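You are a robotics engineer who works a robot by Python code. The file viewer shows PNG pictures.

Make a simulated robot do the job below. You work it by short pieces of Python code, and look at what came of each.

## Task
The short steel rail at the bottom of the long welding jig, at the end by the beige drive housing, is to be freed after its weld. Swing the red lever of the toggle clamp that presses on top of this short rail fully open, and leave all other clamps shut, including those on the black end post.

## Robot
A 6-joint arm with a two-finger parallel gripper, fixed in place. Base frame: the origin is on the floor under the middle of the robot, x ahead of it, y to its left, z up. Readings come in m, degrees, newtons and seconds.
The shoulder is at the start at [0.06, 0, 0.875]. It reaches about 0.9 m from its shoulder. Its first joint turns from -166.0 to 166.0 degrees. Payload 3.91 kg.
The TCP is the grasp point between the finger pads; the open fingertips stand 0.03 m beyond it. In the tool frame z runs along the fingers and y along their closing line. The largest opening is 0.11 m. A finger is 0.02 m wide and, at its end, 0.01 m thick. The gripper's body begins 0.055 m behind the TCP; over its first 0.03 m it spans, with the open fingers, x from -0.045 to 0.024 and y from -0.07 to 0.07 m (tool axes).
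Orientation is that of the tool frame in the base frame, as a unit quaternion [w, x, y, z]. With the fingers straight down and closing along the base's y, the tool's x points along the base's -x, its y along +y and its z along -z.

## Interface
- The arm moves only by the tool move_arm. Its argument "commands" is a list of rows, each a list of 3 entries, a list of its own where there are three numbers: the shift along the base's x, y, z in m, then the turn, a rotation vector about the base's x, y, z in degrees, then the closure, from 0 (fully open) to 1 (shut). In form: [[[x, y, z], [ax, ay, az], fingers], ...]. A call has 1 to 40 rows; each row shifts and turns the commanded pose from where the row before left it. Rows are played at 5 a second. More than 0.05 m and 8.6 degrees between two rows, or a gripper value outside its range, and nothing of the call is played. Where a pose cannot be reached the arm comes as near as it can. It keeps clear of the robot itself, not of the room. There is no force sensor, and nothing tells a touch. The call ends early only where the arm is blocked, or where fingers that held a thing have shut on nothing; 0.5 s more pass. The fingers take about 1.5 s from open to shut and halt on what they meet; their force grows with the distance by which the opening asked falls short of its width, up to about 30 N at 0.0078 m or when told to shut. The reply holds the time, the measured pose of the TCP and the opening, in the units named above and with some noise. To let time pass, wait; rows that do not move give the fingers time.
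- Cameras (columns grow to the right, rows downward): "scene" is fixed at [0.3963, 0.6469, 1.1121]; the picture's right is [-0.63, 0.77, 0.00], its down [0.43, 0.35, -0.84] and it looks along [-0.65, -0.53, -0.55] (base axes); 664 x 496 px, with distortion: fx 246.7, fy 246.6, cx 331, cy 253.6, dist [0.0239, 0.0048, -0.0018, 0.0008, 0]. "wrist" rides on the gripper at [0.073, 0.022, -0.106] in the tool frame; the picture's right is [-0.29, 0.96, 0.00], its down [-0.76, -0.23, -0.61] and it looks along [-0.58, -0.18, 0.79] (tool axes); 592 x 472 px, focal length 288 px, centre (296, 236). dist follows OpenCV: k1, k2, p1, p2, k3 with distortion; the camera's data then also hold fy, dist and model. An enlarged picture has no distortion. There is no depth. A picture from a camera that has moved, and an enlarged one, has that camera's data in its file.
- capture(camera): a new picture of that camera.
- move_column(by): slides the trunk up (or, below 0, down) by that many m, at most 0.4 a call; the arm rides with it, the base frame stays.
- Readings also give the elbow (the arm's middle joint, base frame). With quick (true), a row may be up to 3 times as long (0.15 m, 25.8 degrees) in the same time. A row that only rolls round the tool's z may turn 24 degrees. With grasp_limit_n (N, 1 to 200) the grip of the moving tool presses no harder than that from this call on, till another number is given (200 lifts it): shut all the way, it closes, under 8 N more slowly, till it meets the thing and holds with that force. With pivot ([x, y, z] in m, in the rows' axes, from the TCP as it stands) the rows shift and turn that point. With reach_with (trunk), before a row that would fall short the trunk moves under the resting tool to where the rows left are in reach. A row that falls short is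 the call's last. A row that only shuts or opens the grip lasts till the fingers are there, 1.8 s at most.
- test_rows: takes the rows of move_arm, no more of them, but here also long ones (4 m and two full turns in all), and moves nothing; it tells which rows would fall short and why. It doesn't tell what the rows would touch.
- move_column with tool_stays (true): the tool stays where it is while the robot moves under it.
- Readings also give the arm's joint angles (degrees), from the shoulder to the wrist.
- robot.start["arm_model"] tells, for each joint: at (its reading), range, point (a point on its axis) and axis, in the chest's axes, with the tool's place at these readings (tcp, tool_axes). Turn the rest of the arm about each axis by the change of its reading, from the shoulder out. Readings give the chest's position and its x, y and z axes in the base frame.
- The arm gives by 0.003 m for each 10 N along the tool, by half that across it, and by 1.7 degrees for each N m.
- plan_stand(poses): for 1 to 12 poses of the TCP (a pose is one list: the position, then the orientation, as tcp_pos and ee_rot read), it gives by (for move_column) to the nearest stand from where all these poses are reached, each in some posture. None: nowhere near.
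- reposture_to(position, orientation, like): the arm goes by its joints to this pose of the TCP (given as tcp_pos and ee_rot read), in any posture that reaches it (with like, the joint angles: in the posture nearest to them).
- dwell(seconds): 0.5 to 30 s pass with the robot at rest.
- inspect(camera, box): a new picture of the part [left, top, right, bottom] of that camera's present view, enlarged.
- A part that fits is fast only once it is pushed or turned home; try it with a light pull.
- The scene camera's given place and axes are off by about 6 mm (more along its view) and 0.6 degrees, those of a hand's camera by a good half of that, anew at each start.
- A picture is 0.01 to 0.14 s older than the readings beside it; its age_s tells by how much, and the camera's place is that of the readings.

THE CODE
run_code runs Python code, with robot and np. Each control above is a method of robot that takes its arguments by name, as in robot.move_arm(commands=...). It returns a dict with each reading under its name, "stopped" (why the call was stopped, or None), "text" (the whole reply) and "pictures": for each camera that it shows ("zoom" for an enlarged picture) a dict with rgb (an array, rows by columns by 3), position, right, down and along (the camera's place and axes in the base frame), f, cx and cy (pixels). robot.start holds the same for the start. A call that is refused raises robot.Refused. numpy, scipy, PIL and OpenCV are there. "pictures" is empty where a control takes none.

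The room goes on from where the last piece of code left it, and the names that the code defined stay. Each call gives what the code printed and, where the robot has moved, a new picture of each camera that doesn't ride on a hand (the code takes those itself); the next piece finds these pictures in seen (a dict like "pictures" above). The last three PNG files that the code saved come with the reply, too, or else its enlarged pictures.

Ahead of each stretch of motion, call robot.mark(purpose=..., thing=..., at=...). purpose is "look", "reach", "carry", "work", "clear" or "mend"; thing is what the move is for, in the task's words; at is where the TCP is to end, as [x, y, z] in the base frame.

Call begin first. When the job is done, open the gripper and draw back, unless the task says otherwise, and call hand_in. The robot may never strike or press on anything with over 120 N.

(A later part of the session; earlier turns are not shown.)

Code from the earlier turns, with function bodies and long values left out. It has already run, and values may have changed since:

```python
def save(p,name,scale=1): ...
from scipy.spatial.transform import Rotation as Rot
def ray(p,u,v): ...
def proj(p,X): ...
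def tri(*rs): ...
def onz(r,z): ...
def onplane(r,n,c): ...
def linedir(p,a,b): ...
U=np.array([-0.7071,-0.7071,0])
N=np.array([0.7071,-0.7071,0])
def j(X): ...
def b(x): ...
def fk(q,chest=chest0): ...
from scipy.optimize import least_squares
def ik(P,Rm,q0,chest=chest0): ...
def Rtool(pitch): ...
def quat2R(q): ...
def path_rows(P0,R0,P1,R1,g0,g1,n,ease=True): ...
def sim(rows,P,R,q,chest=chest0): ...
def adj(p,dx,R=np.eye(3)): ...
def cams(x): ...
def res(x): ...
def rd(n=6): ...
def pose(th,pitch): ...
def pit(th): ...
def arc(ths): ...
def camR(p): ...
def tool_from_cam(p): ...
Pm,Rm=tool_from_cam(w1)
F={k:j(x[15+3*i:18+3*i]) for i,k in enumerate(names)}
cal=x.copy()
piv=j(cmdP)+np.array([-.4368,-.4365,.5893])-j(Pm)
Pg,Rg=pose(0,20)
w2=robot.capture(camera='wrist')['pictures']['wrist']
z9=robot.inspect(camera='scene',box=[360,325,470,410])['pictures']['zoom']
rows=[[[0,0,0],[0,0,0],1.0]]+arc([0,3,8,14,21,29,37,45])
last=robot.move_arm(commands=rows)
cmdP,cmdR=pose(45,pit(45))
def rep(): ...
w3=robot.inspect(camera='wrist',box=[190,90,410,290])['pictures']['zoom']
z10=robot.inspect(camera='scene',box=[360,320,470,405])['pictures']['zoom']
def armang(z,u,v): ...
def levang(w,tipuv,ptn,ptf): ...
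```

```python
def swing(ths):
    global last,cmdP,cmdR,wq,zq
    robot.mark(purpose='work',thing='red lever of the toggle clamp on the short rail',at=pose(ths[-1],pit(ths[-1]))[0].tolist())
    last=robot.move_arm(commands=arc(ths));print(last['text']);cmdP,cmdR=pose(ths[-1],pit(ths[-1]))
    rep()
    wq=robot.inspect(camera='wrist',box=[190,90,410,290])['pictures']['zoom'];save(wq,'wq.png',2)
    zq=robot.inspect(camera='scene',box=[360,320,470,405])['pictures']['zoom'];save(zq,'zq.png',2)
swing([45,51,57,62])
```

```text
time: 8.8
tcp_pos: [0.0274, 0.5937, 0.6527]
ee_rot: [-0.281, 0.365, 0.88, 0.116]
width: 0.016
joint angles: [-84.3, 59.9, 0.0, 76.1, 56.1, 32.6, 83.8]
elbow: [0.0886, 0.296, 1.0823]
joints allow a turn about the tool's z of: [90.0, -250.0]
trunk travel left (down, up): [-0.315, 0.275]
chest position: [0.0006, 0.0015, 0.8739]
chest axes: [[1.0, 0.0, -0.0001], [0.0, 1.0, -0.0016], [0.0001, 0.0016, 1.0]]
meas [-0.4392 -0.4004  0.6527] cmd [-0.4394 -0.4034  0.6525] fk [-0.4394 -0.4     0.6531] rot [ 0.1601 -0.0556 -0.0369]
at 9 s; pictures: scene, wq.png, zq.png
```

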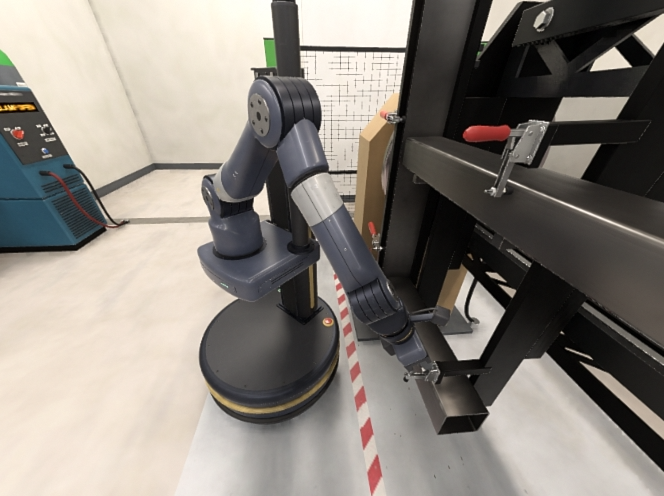

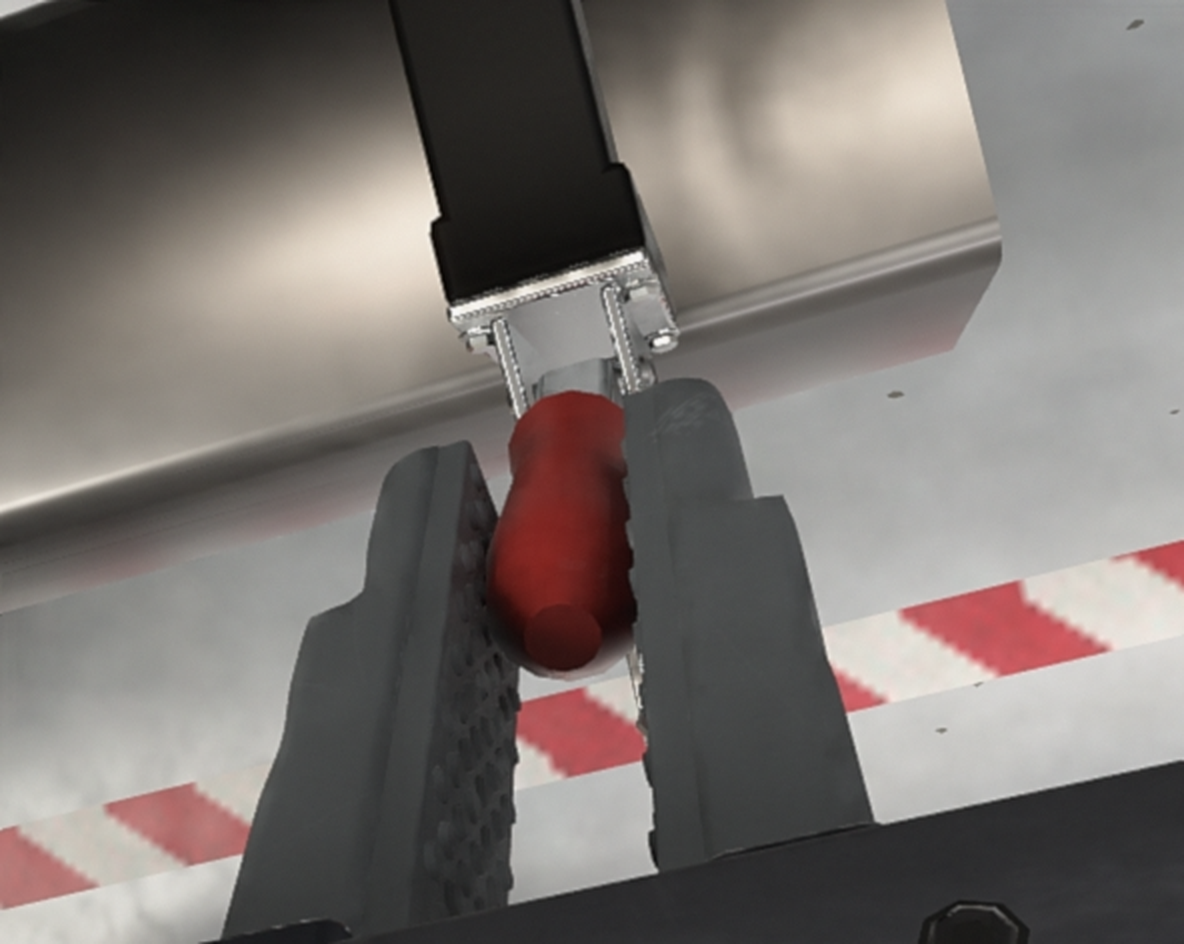

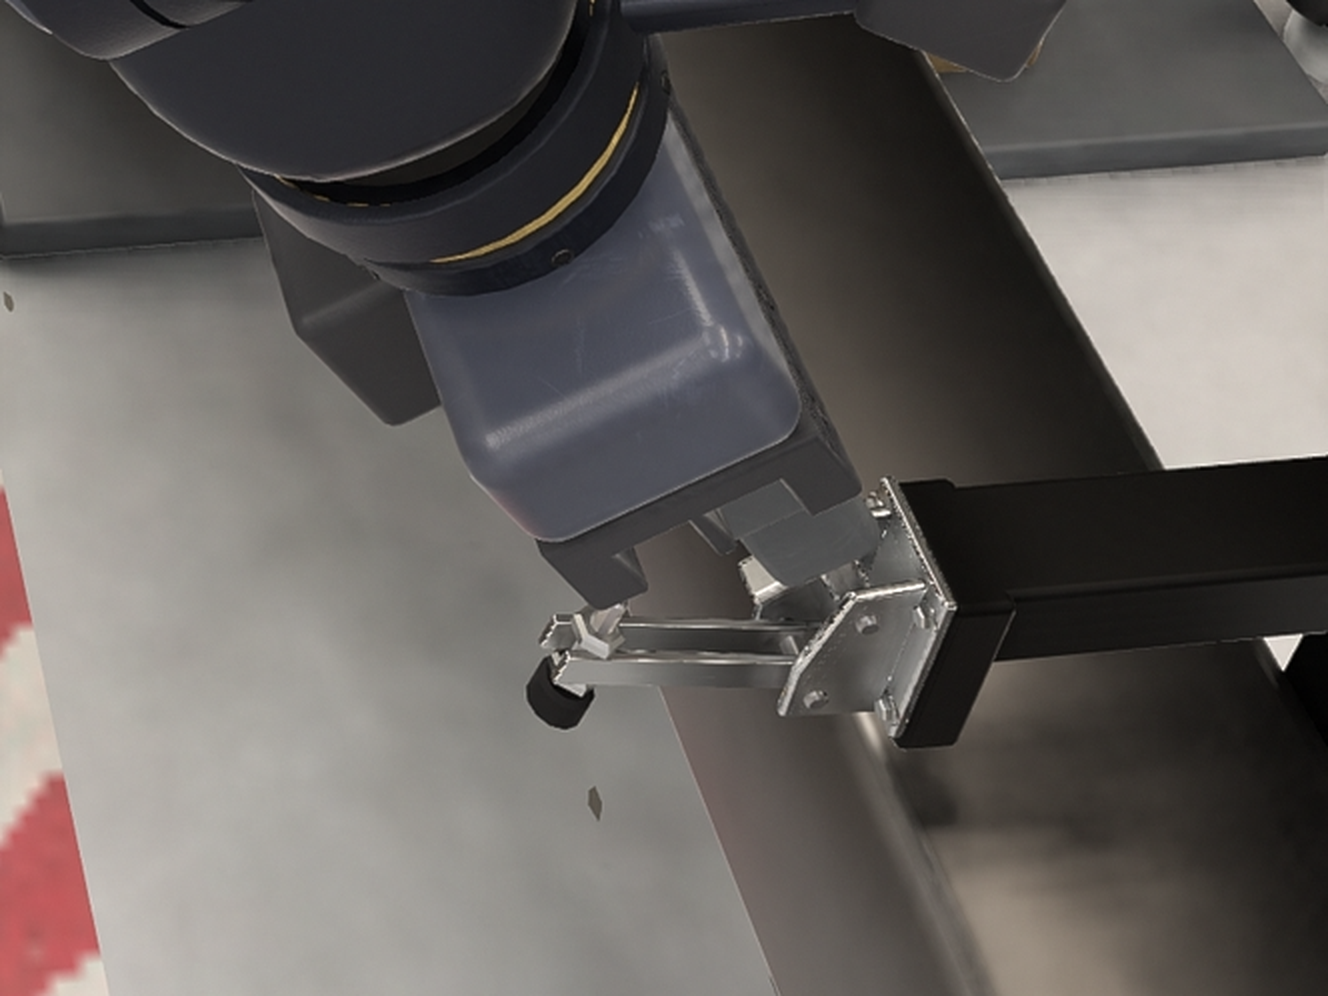

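```python
print(levang(wq,(562,636),(645,254),(449,314)))
w62,z62=wq,zq
swing([62,66,70])
```

```text
(np.float64(61.13839649952991), array([ 5.0705, -1.7476]), 'tcp', array([-0.4366, -0.4004,  0.65  ]), 'tip in tool', array([ 0.0024,  0.0005, -0.0013]))
time: 9.6
tcp_pos: [0.0264, 0.5954, 0.6533]
ee_rot: [-0.244, 0.372, 0.89, 0.101]
width: 0.0159
joint angles: [-85.8, 59.7, 0.0, 73.7, 44.1, 33.4, 96.5]
elbow: [0.0818, 0.2977, 1.0822]
joints allow a turn about the tool's z of: [70.0, -270.0]
trunk travel left (down, up): [-0.315, 0.275]
chest position: [0.0009, -0.0013, 0.8752]
chest axes: [[1.0, -0.0009, -0.0007], [0.0009, 1.0, -0.0011], [0.0007, 0.0011, 1.0]]
meas [-0.4397 -0.4023  0.6533] cmd [-0.4394 -0.4116  0.6563] fk [-0.4379 -0.4004  0.6562] rot [ 0.4901 -0.102  -0.3397]
at 10 s; pictures: scene, wq.png, zq.png
```

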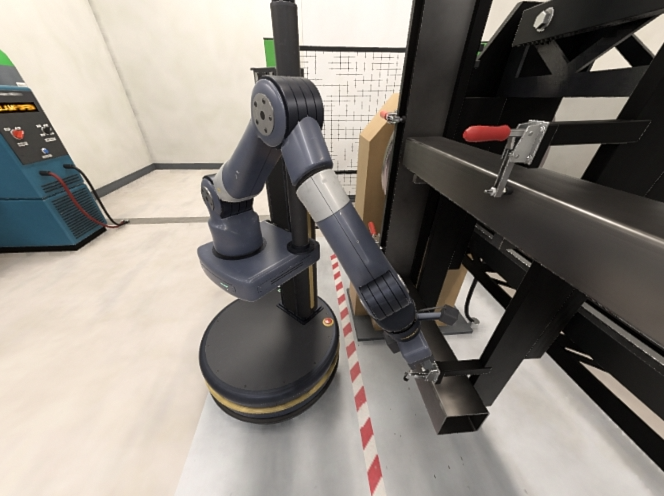

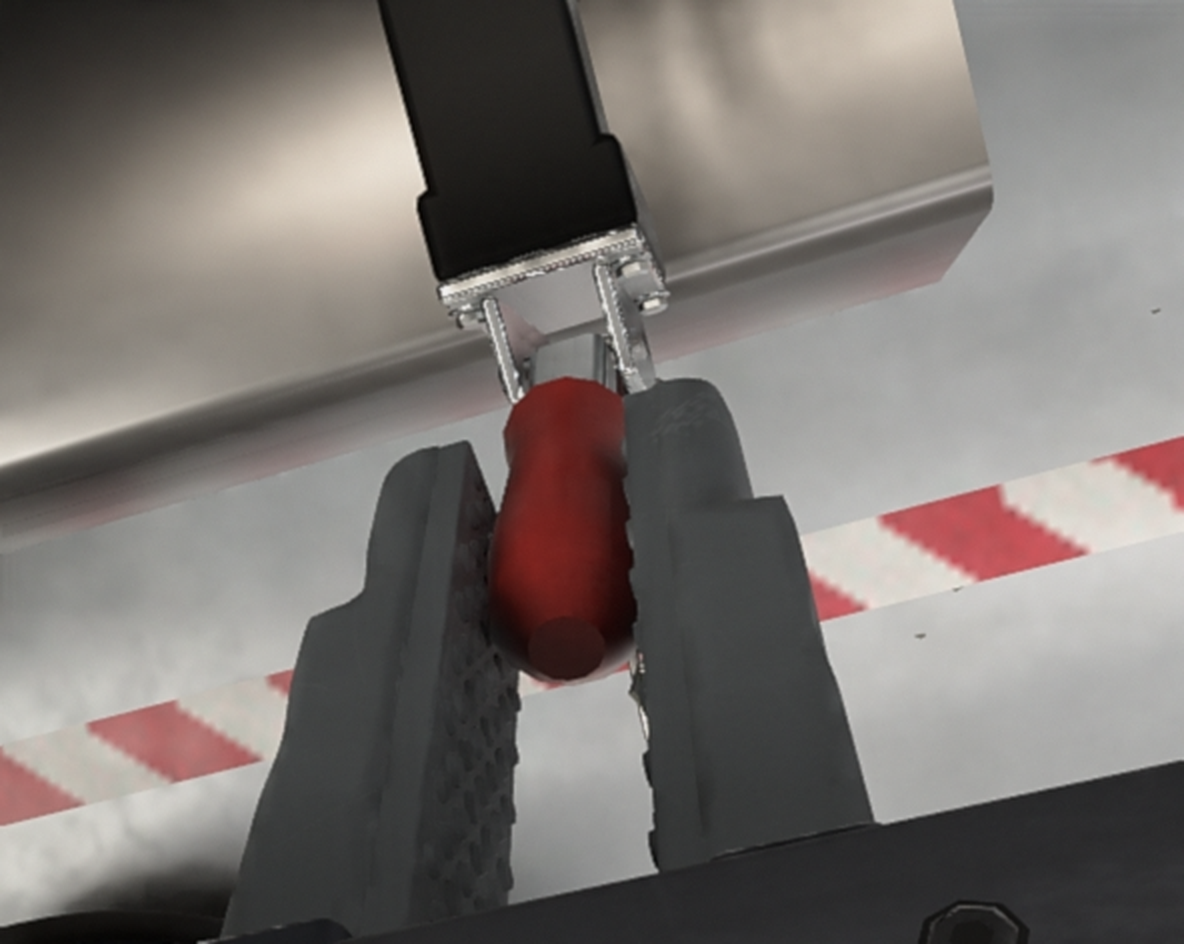

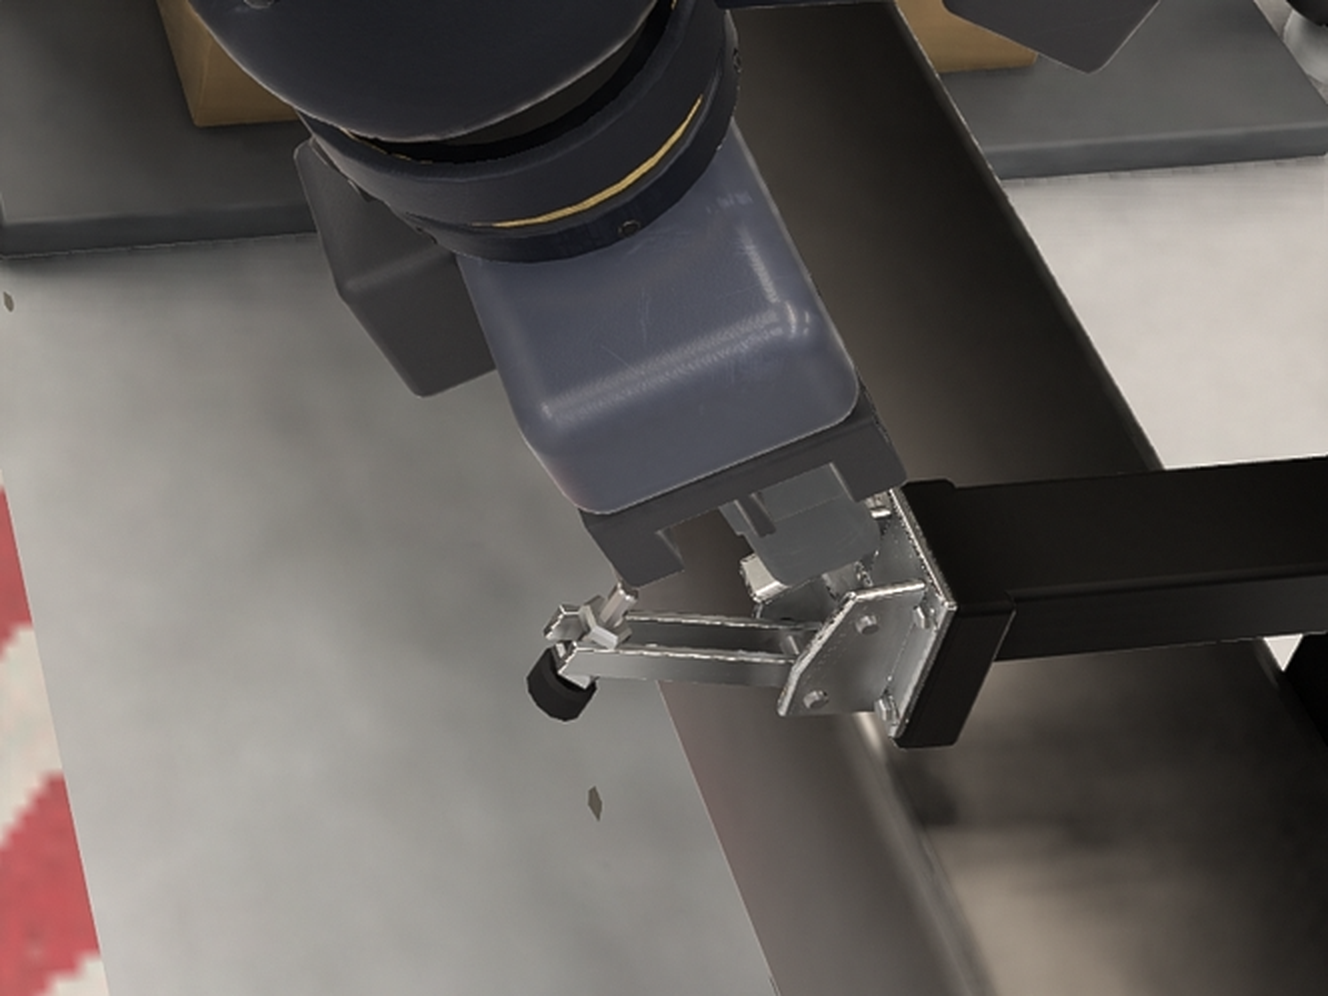

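```python
print(levang(wq,(565,648),(638,230),(440,291)),armang(zq,628,592))
z70=zq
ease=-cmdR[:,0]*0.006
Pe=cmdP+ease-cmdR[:,2]*0.10+N*0.015
robot.mark(purpose='clear',thing='red lever of the toggle clamp on the short rail',at=Pe.tolist())
rows=[[ease.tolist(),[0,0,0],0.8],[[0,0,0],[0,0,0],0.62]]+path_rows(cmdP+ease,cmdR,Pe,cmdR,.62,0.0,6)
last=robot.move_arm(commands=rows);print(last['text']);cmdP=Pe;rep()
wq=robot.inspect(camera='wrist',box=[200,60,400,240])['pictures']['zoom'];save(wq,'wq.png',2)
zq=robot.inspect(camera='scene',box=[360,320,470,405])['pictures']['zoom'];save(zq,'zq.png',2)
sq=robot.inspect(camera='scene',box=[320,80,600,300])['pictures']['zoom'];save(sq,'sq.png',2)
```

```text
(np.float64(61.713733441707944), array([ 8.86  , -3.2637]), 'tcp', array([-0.4365, -0.402 ,  0.652 ]), 'tip in tool', array([ 0.0006,  0.0006, -0.0006])) (np.float64(104.76623173648248), np.float64(0.04697372244706259), np.float64(0.04862200017830919))
time: 11.9
tcp_pos: [0.0687, 0.5494, 0.739]
ee_rot: [-0.249, 0.368, 0.89, 0.103]
width: 0.1102
joint angles: [-79.8, 45.6, 0.0, 83.6, 42.1, 39.5, 94.3]
elbow: [0.1022, 0.2329, 1.1514]
joints allow a turn about the tool's z of: [70.0, -260.0]
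trunk travel left (down, up): [-0.315, 0.275]
chest position: [-0.0001, 0.0017, 0.874]
chest axes: [[1.0, 0.0, 0.0001], [0.0, 1.0, -0.0017], [-0.0001, 0.0017, 1.0]]
meas [-0.4371 -0.3399  0.739 ] cmd [-0.4394 -0.3398  0.7388] fk [-0.4377 -0.3387  0.7398] rot [-0.1513  0.0043  0.0702]
at 12 s; pictures: scene, wq.png, zq.png, sq.png
```

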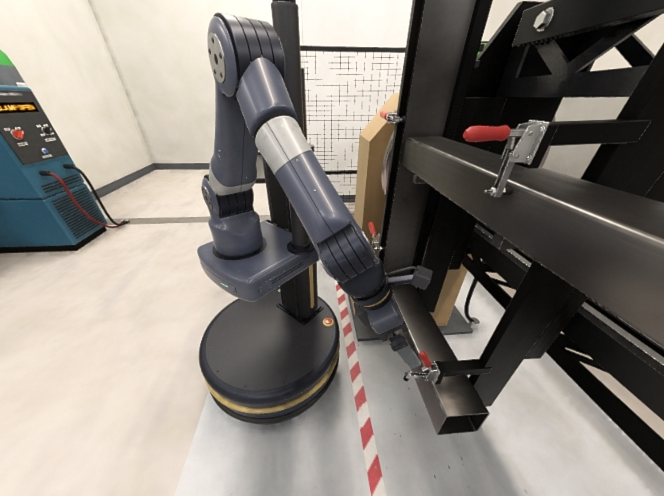

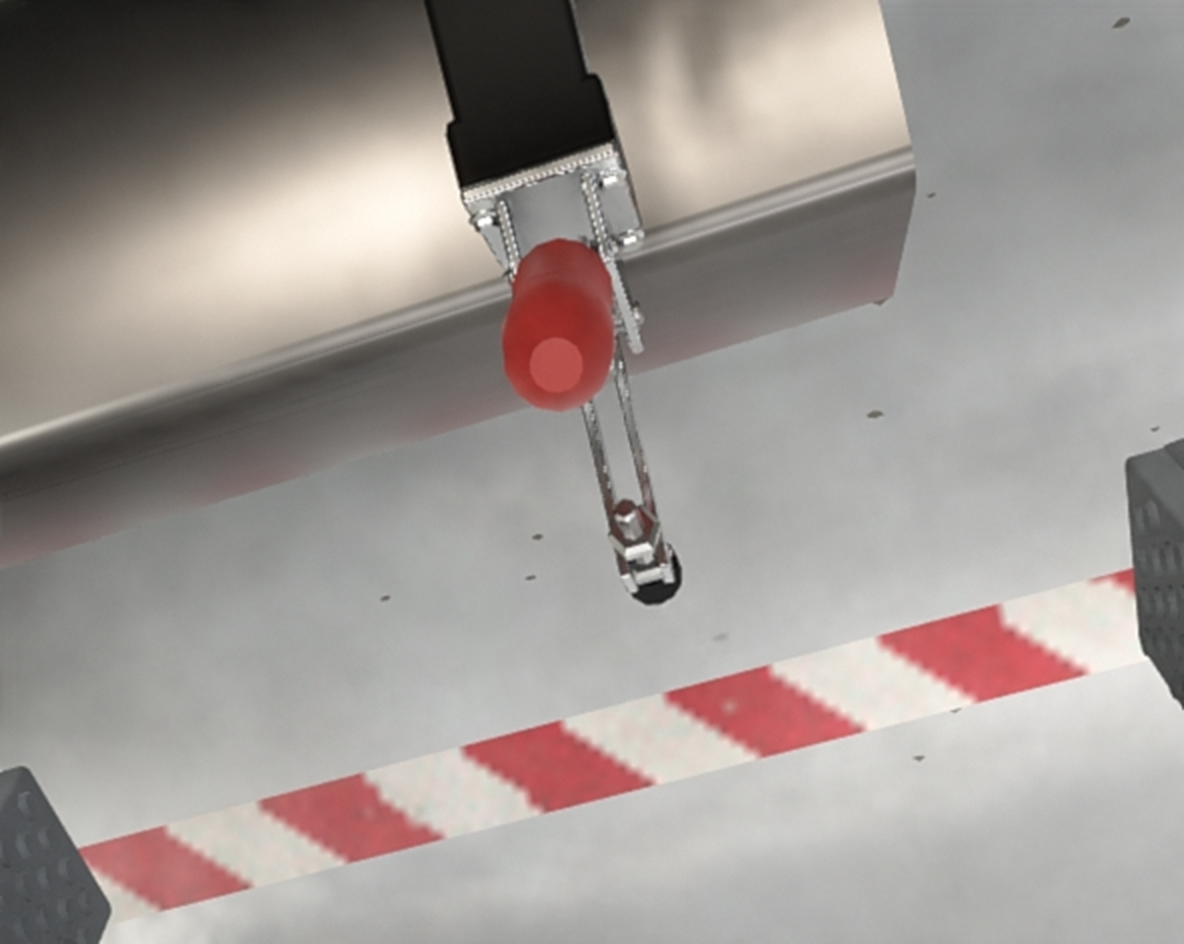

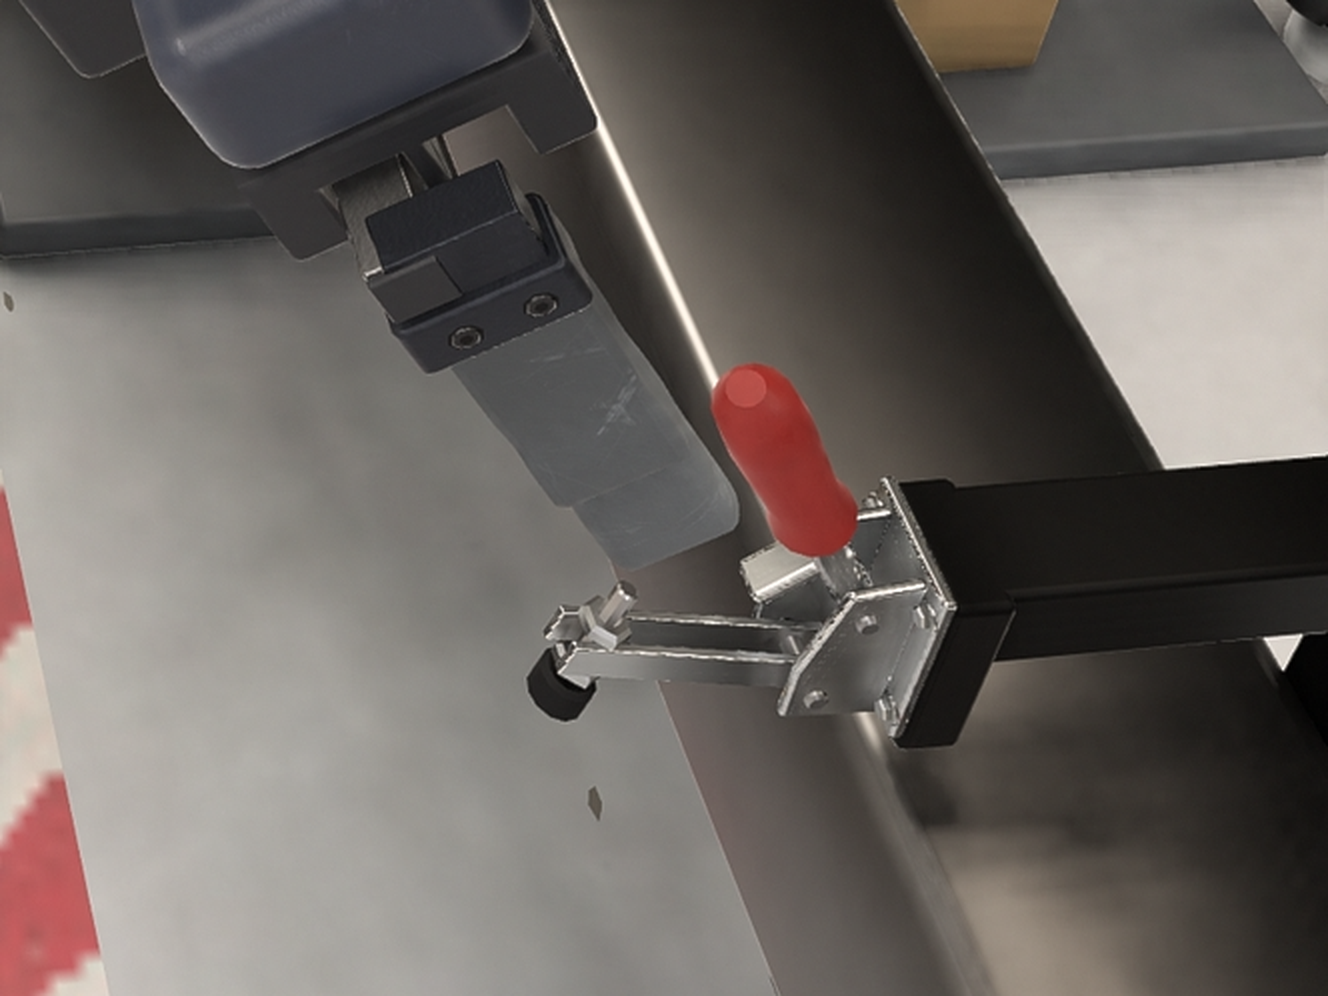

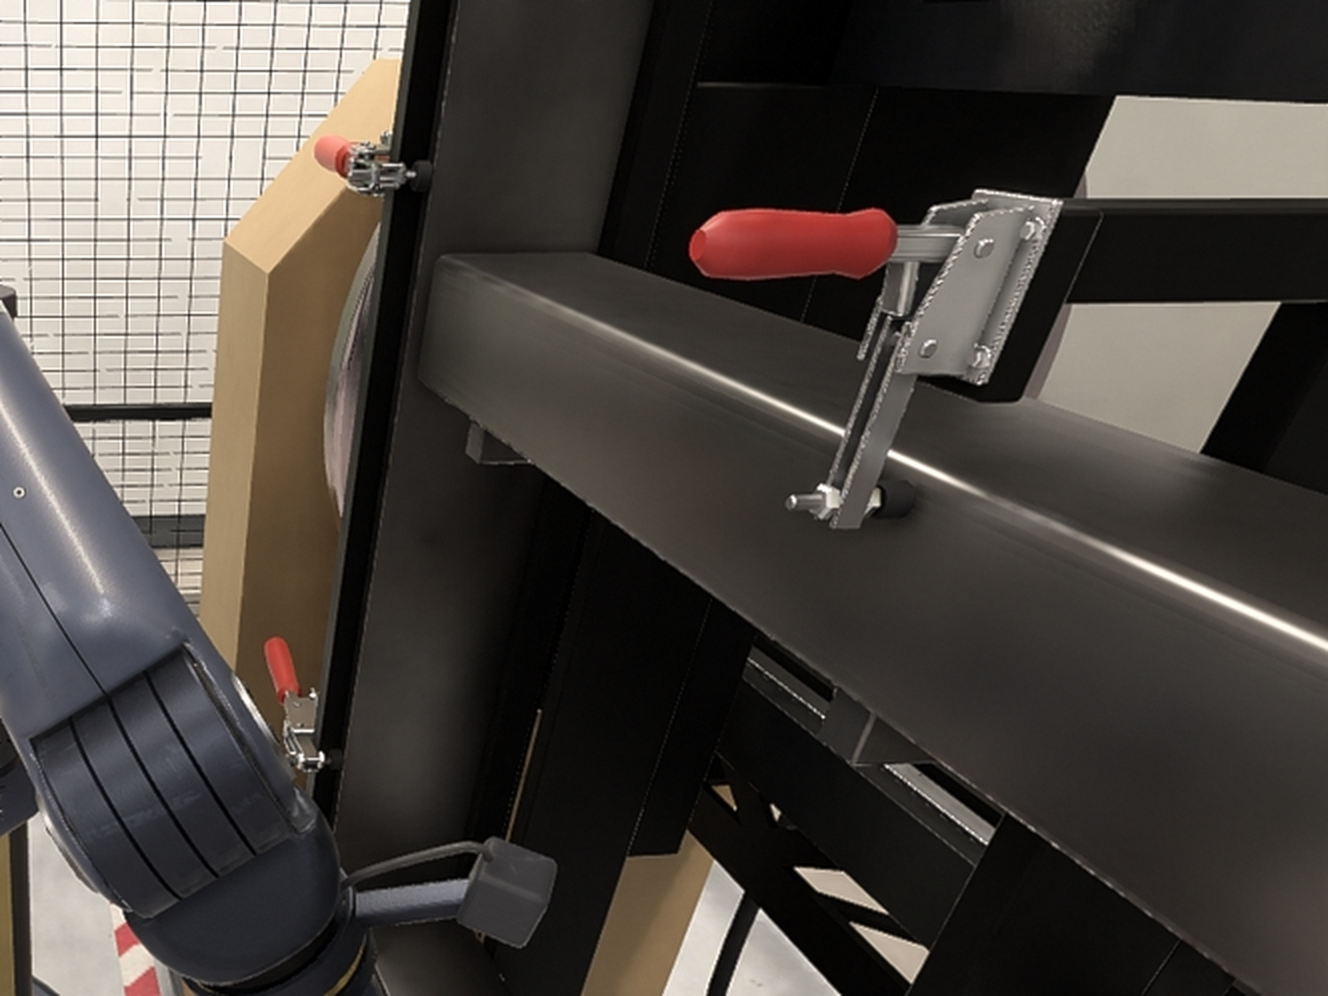

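Request:
hand_in()

```text
Handed in.
```

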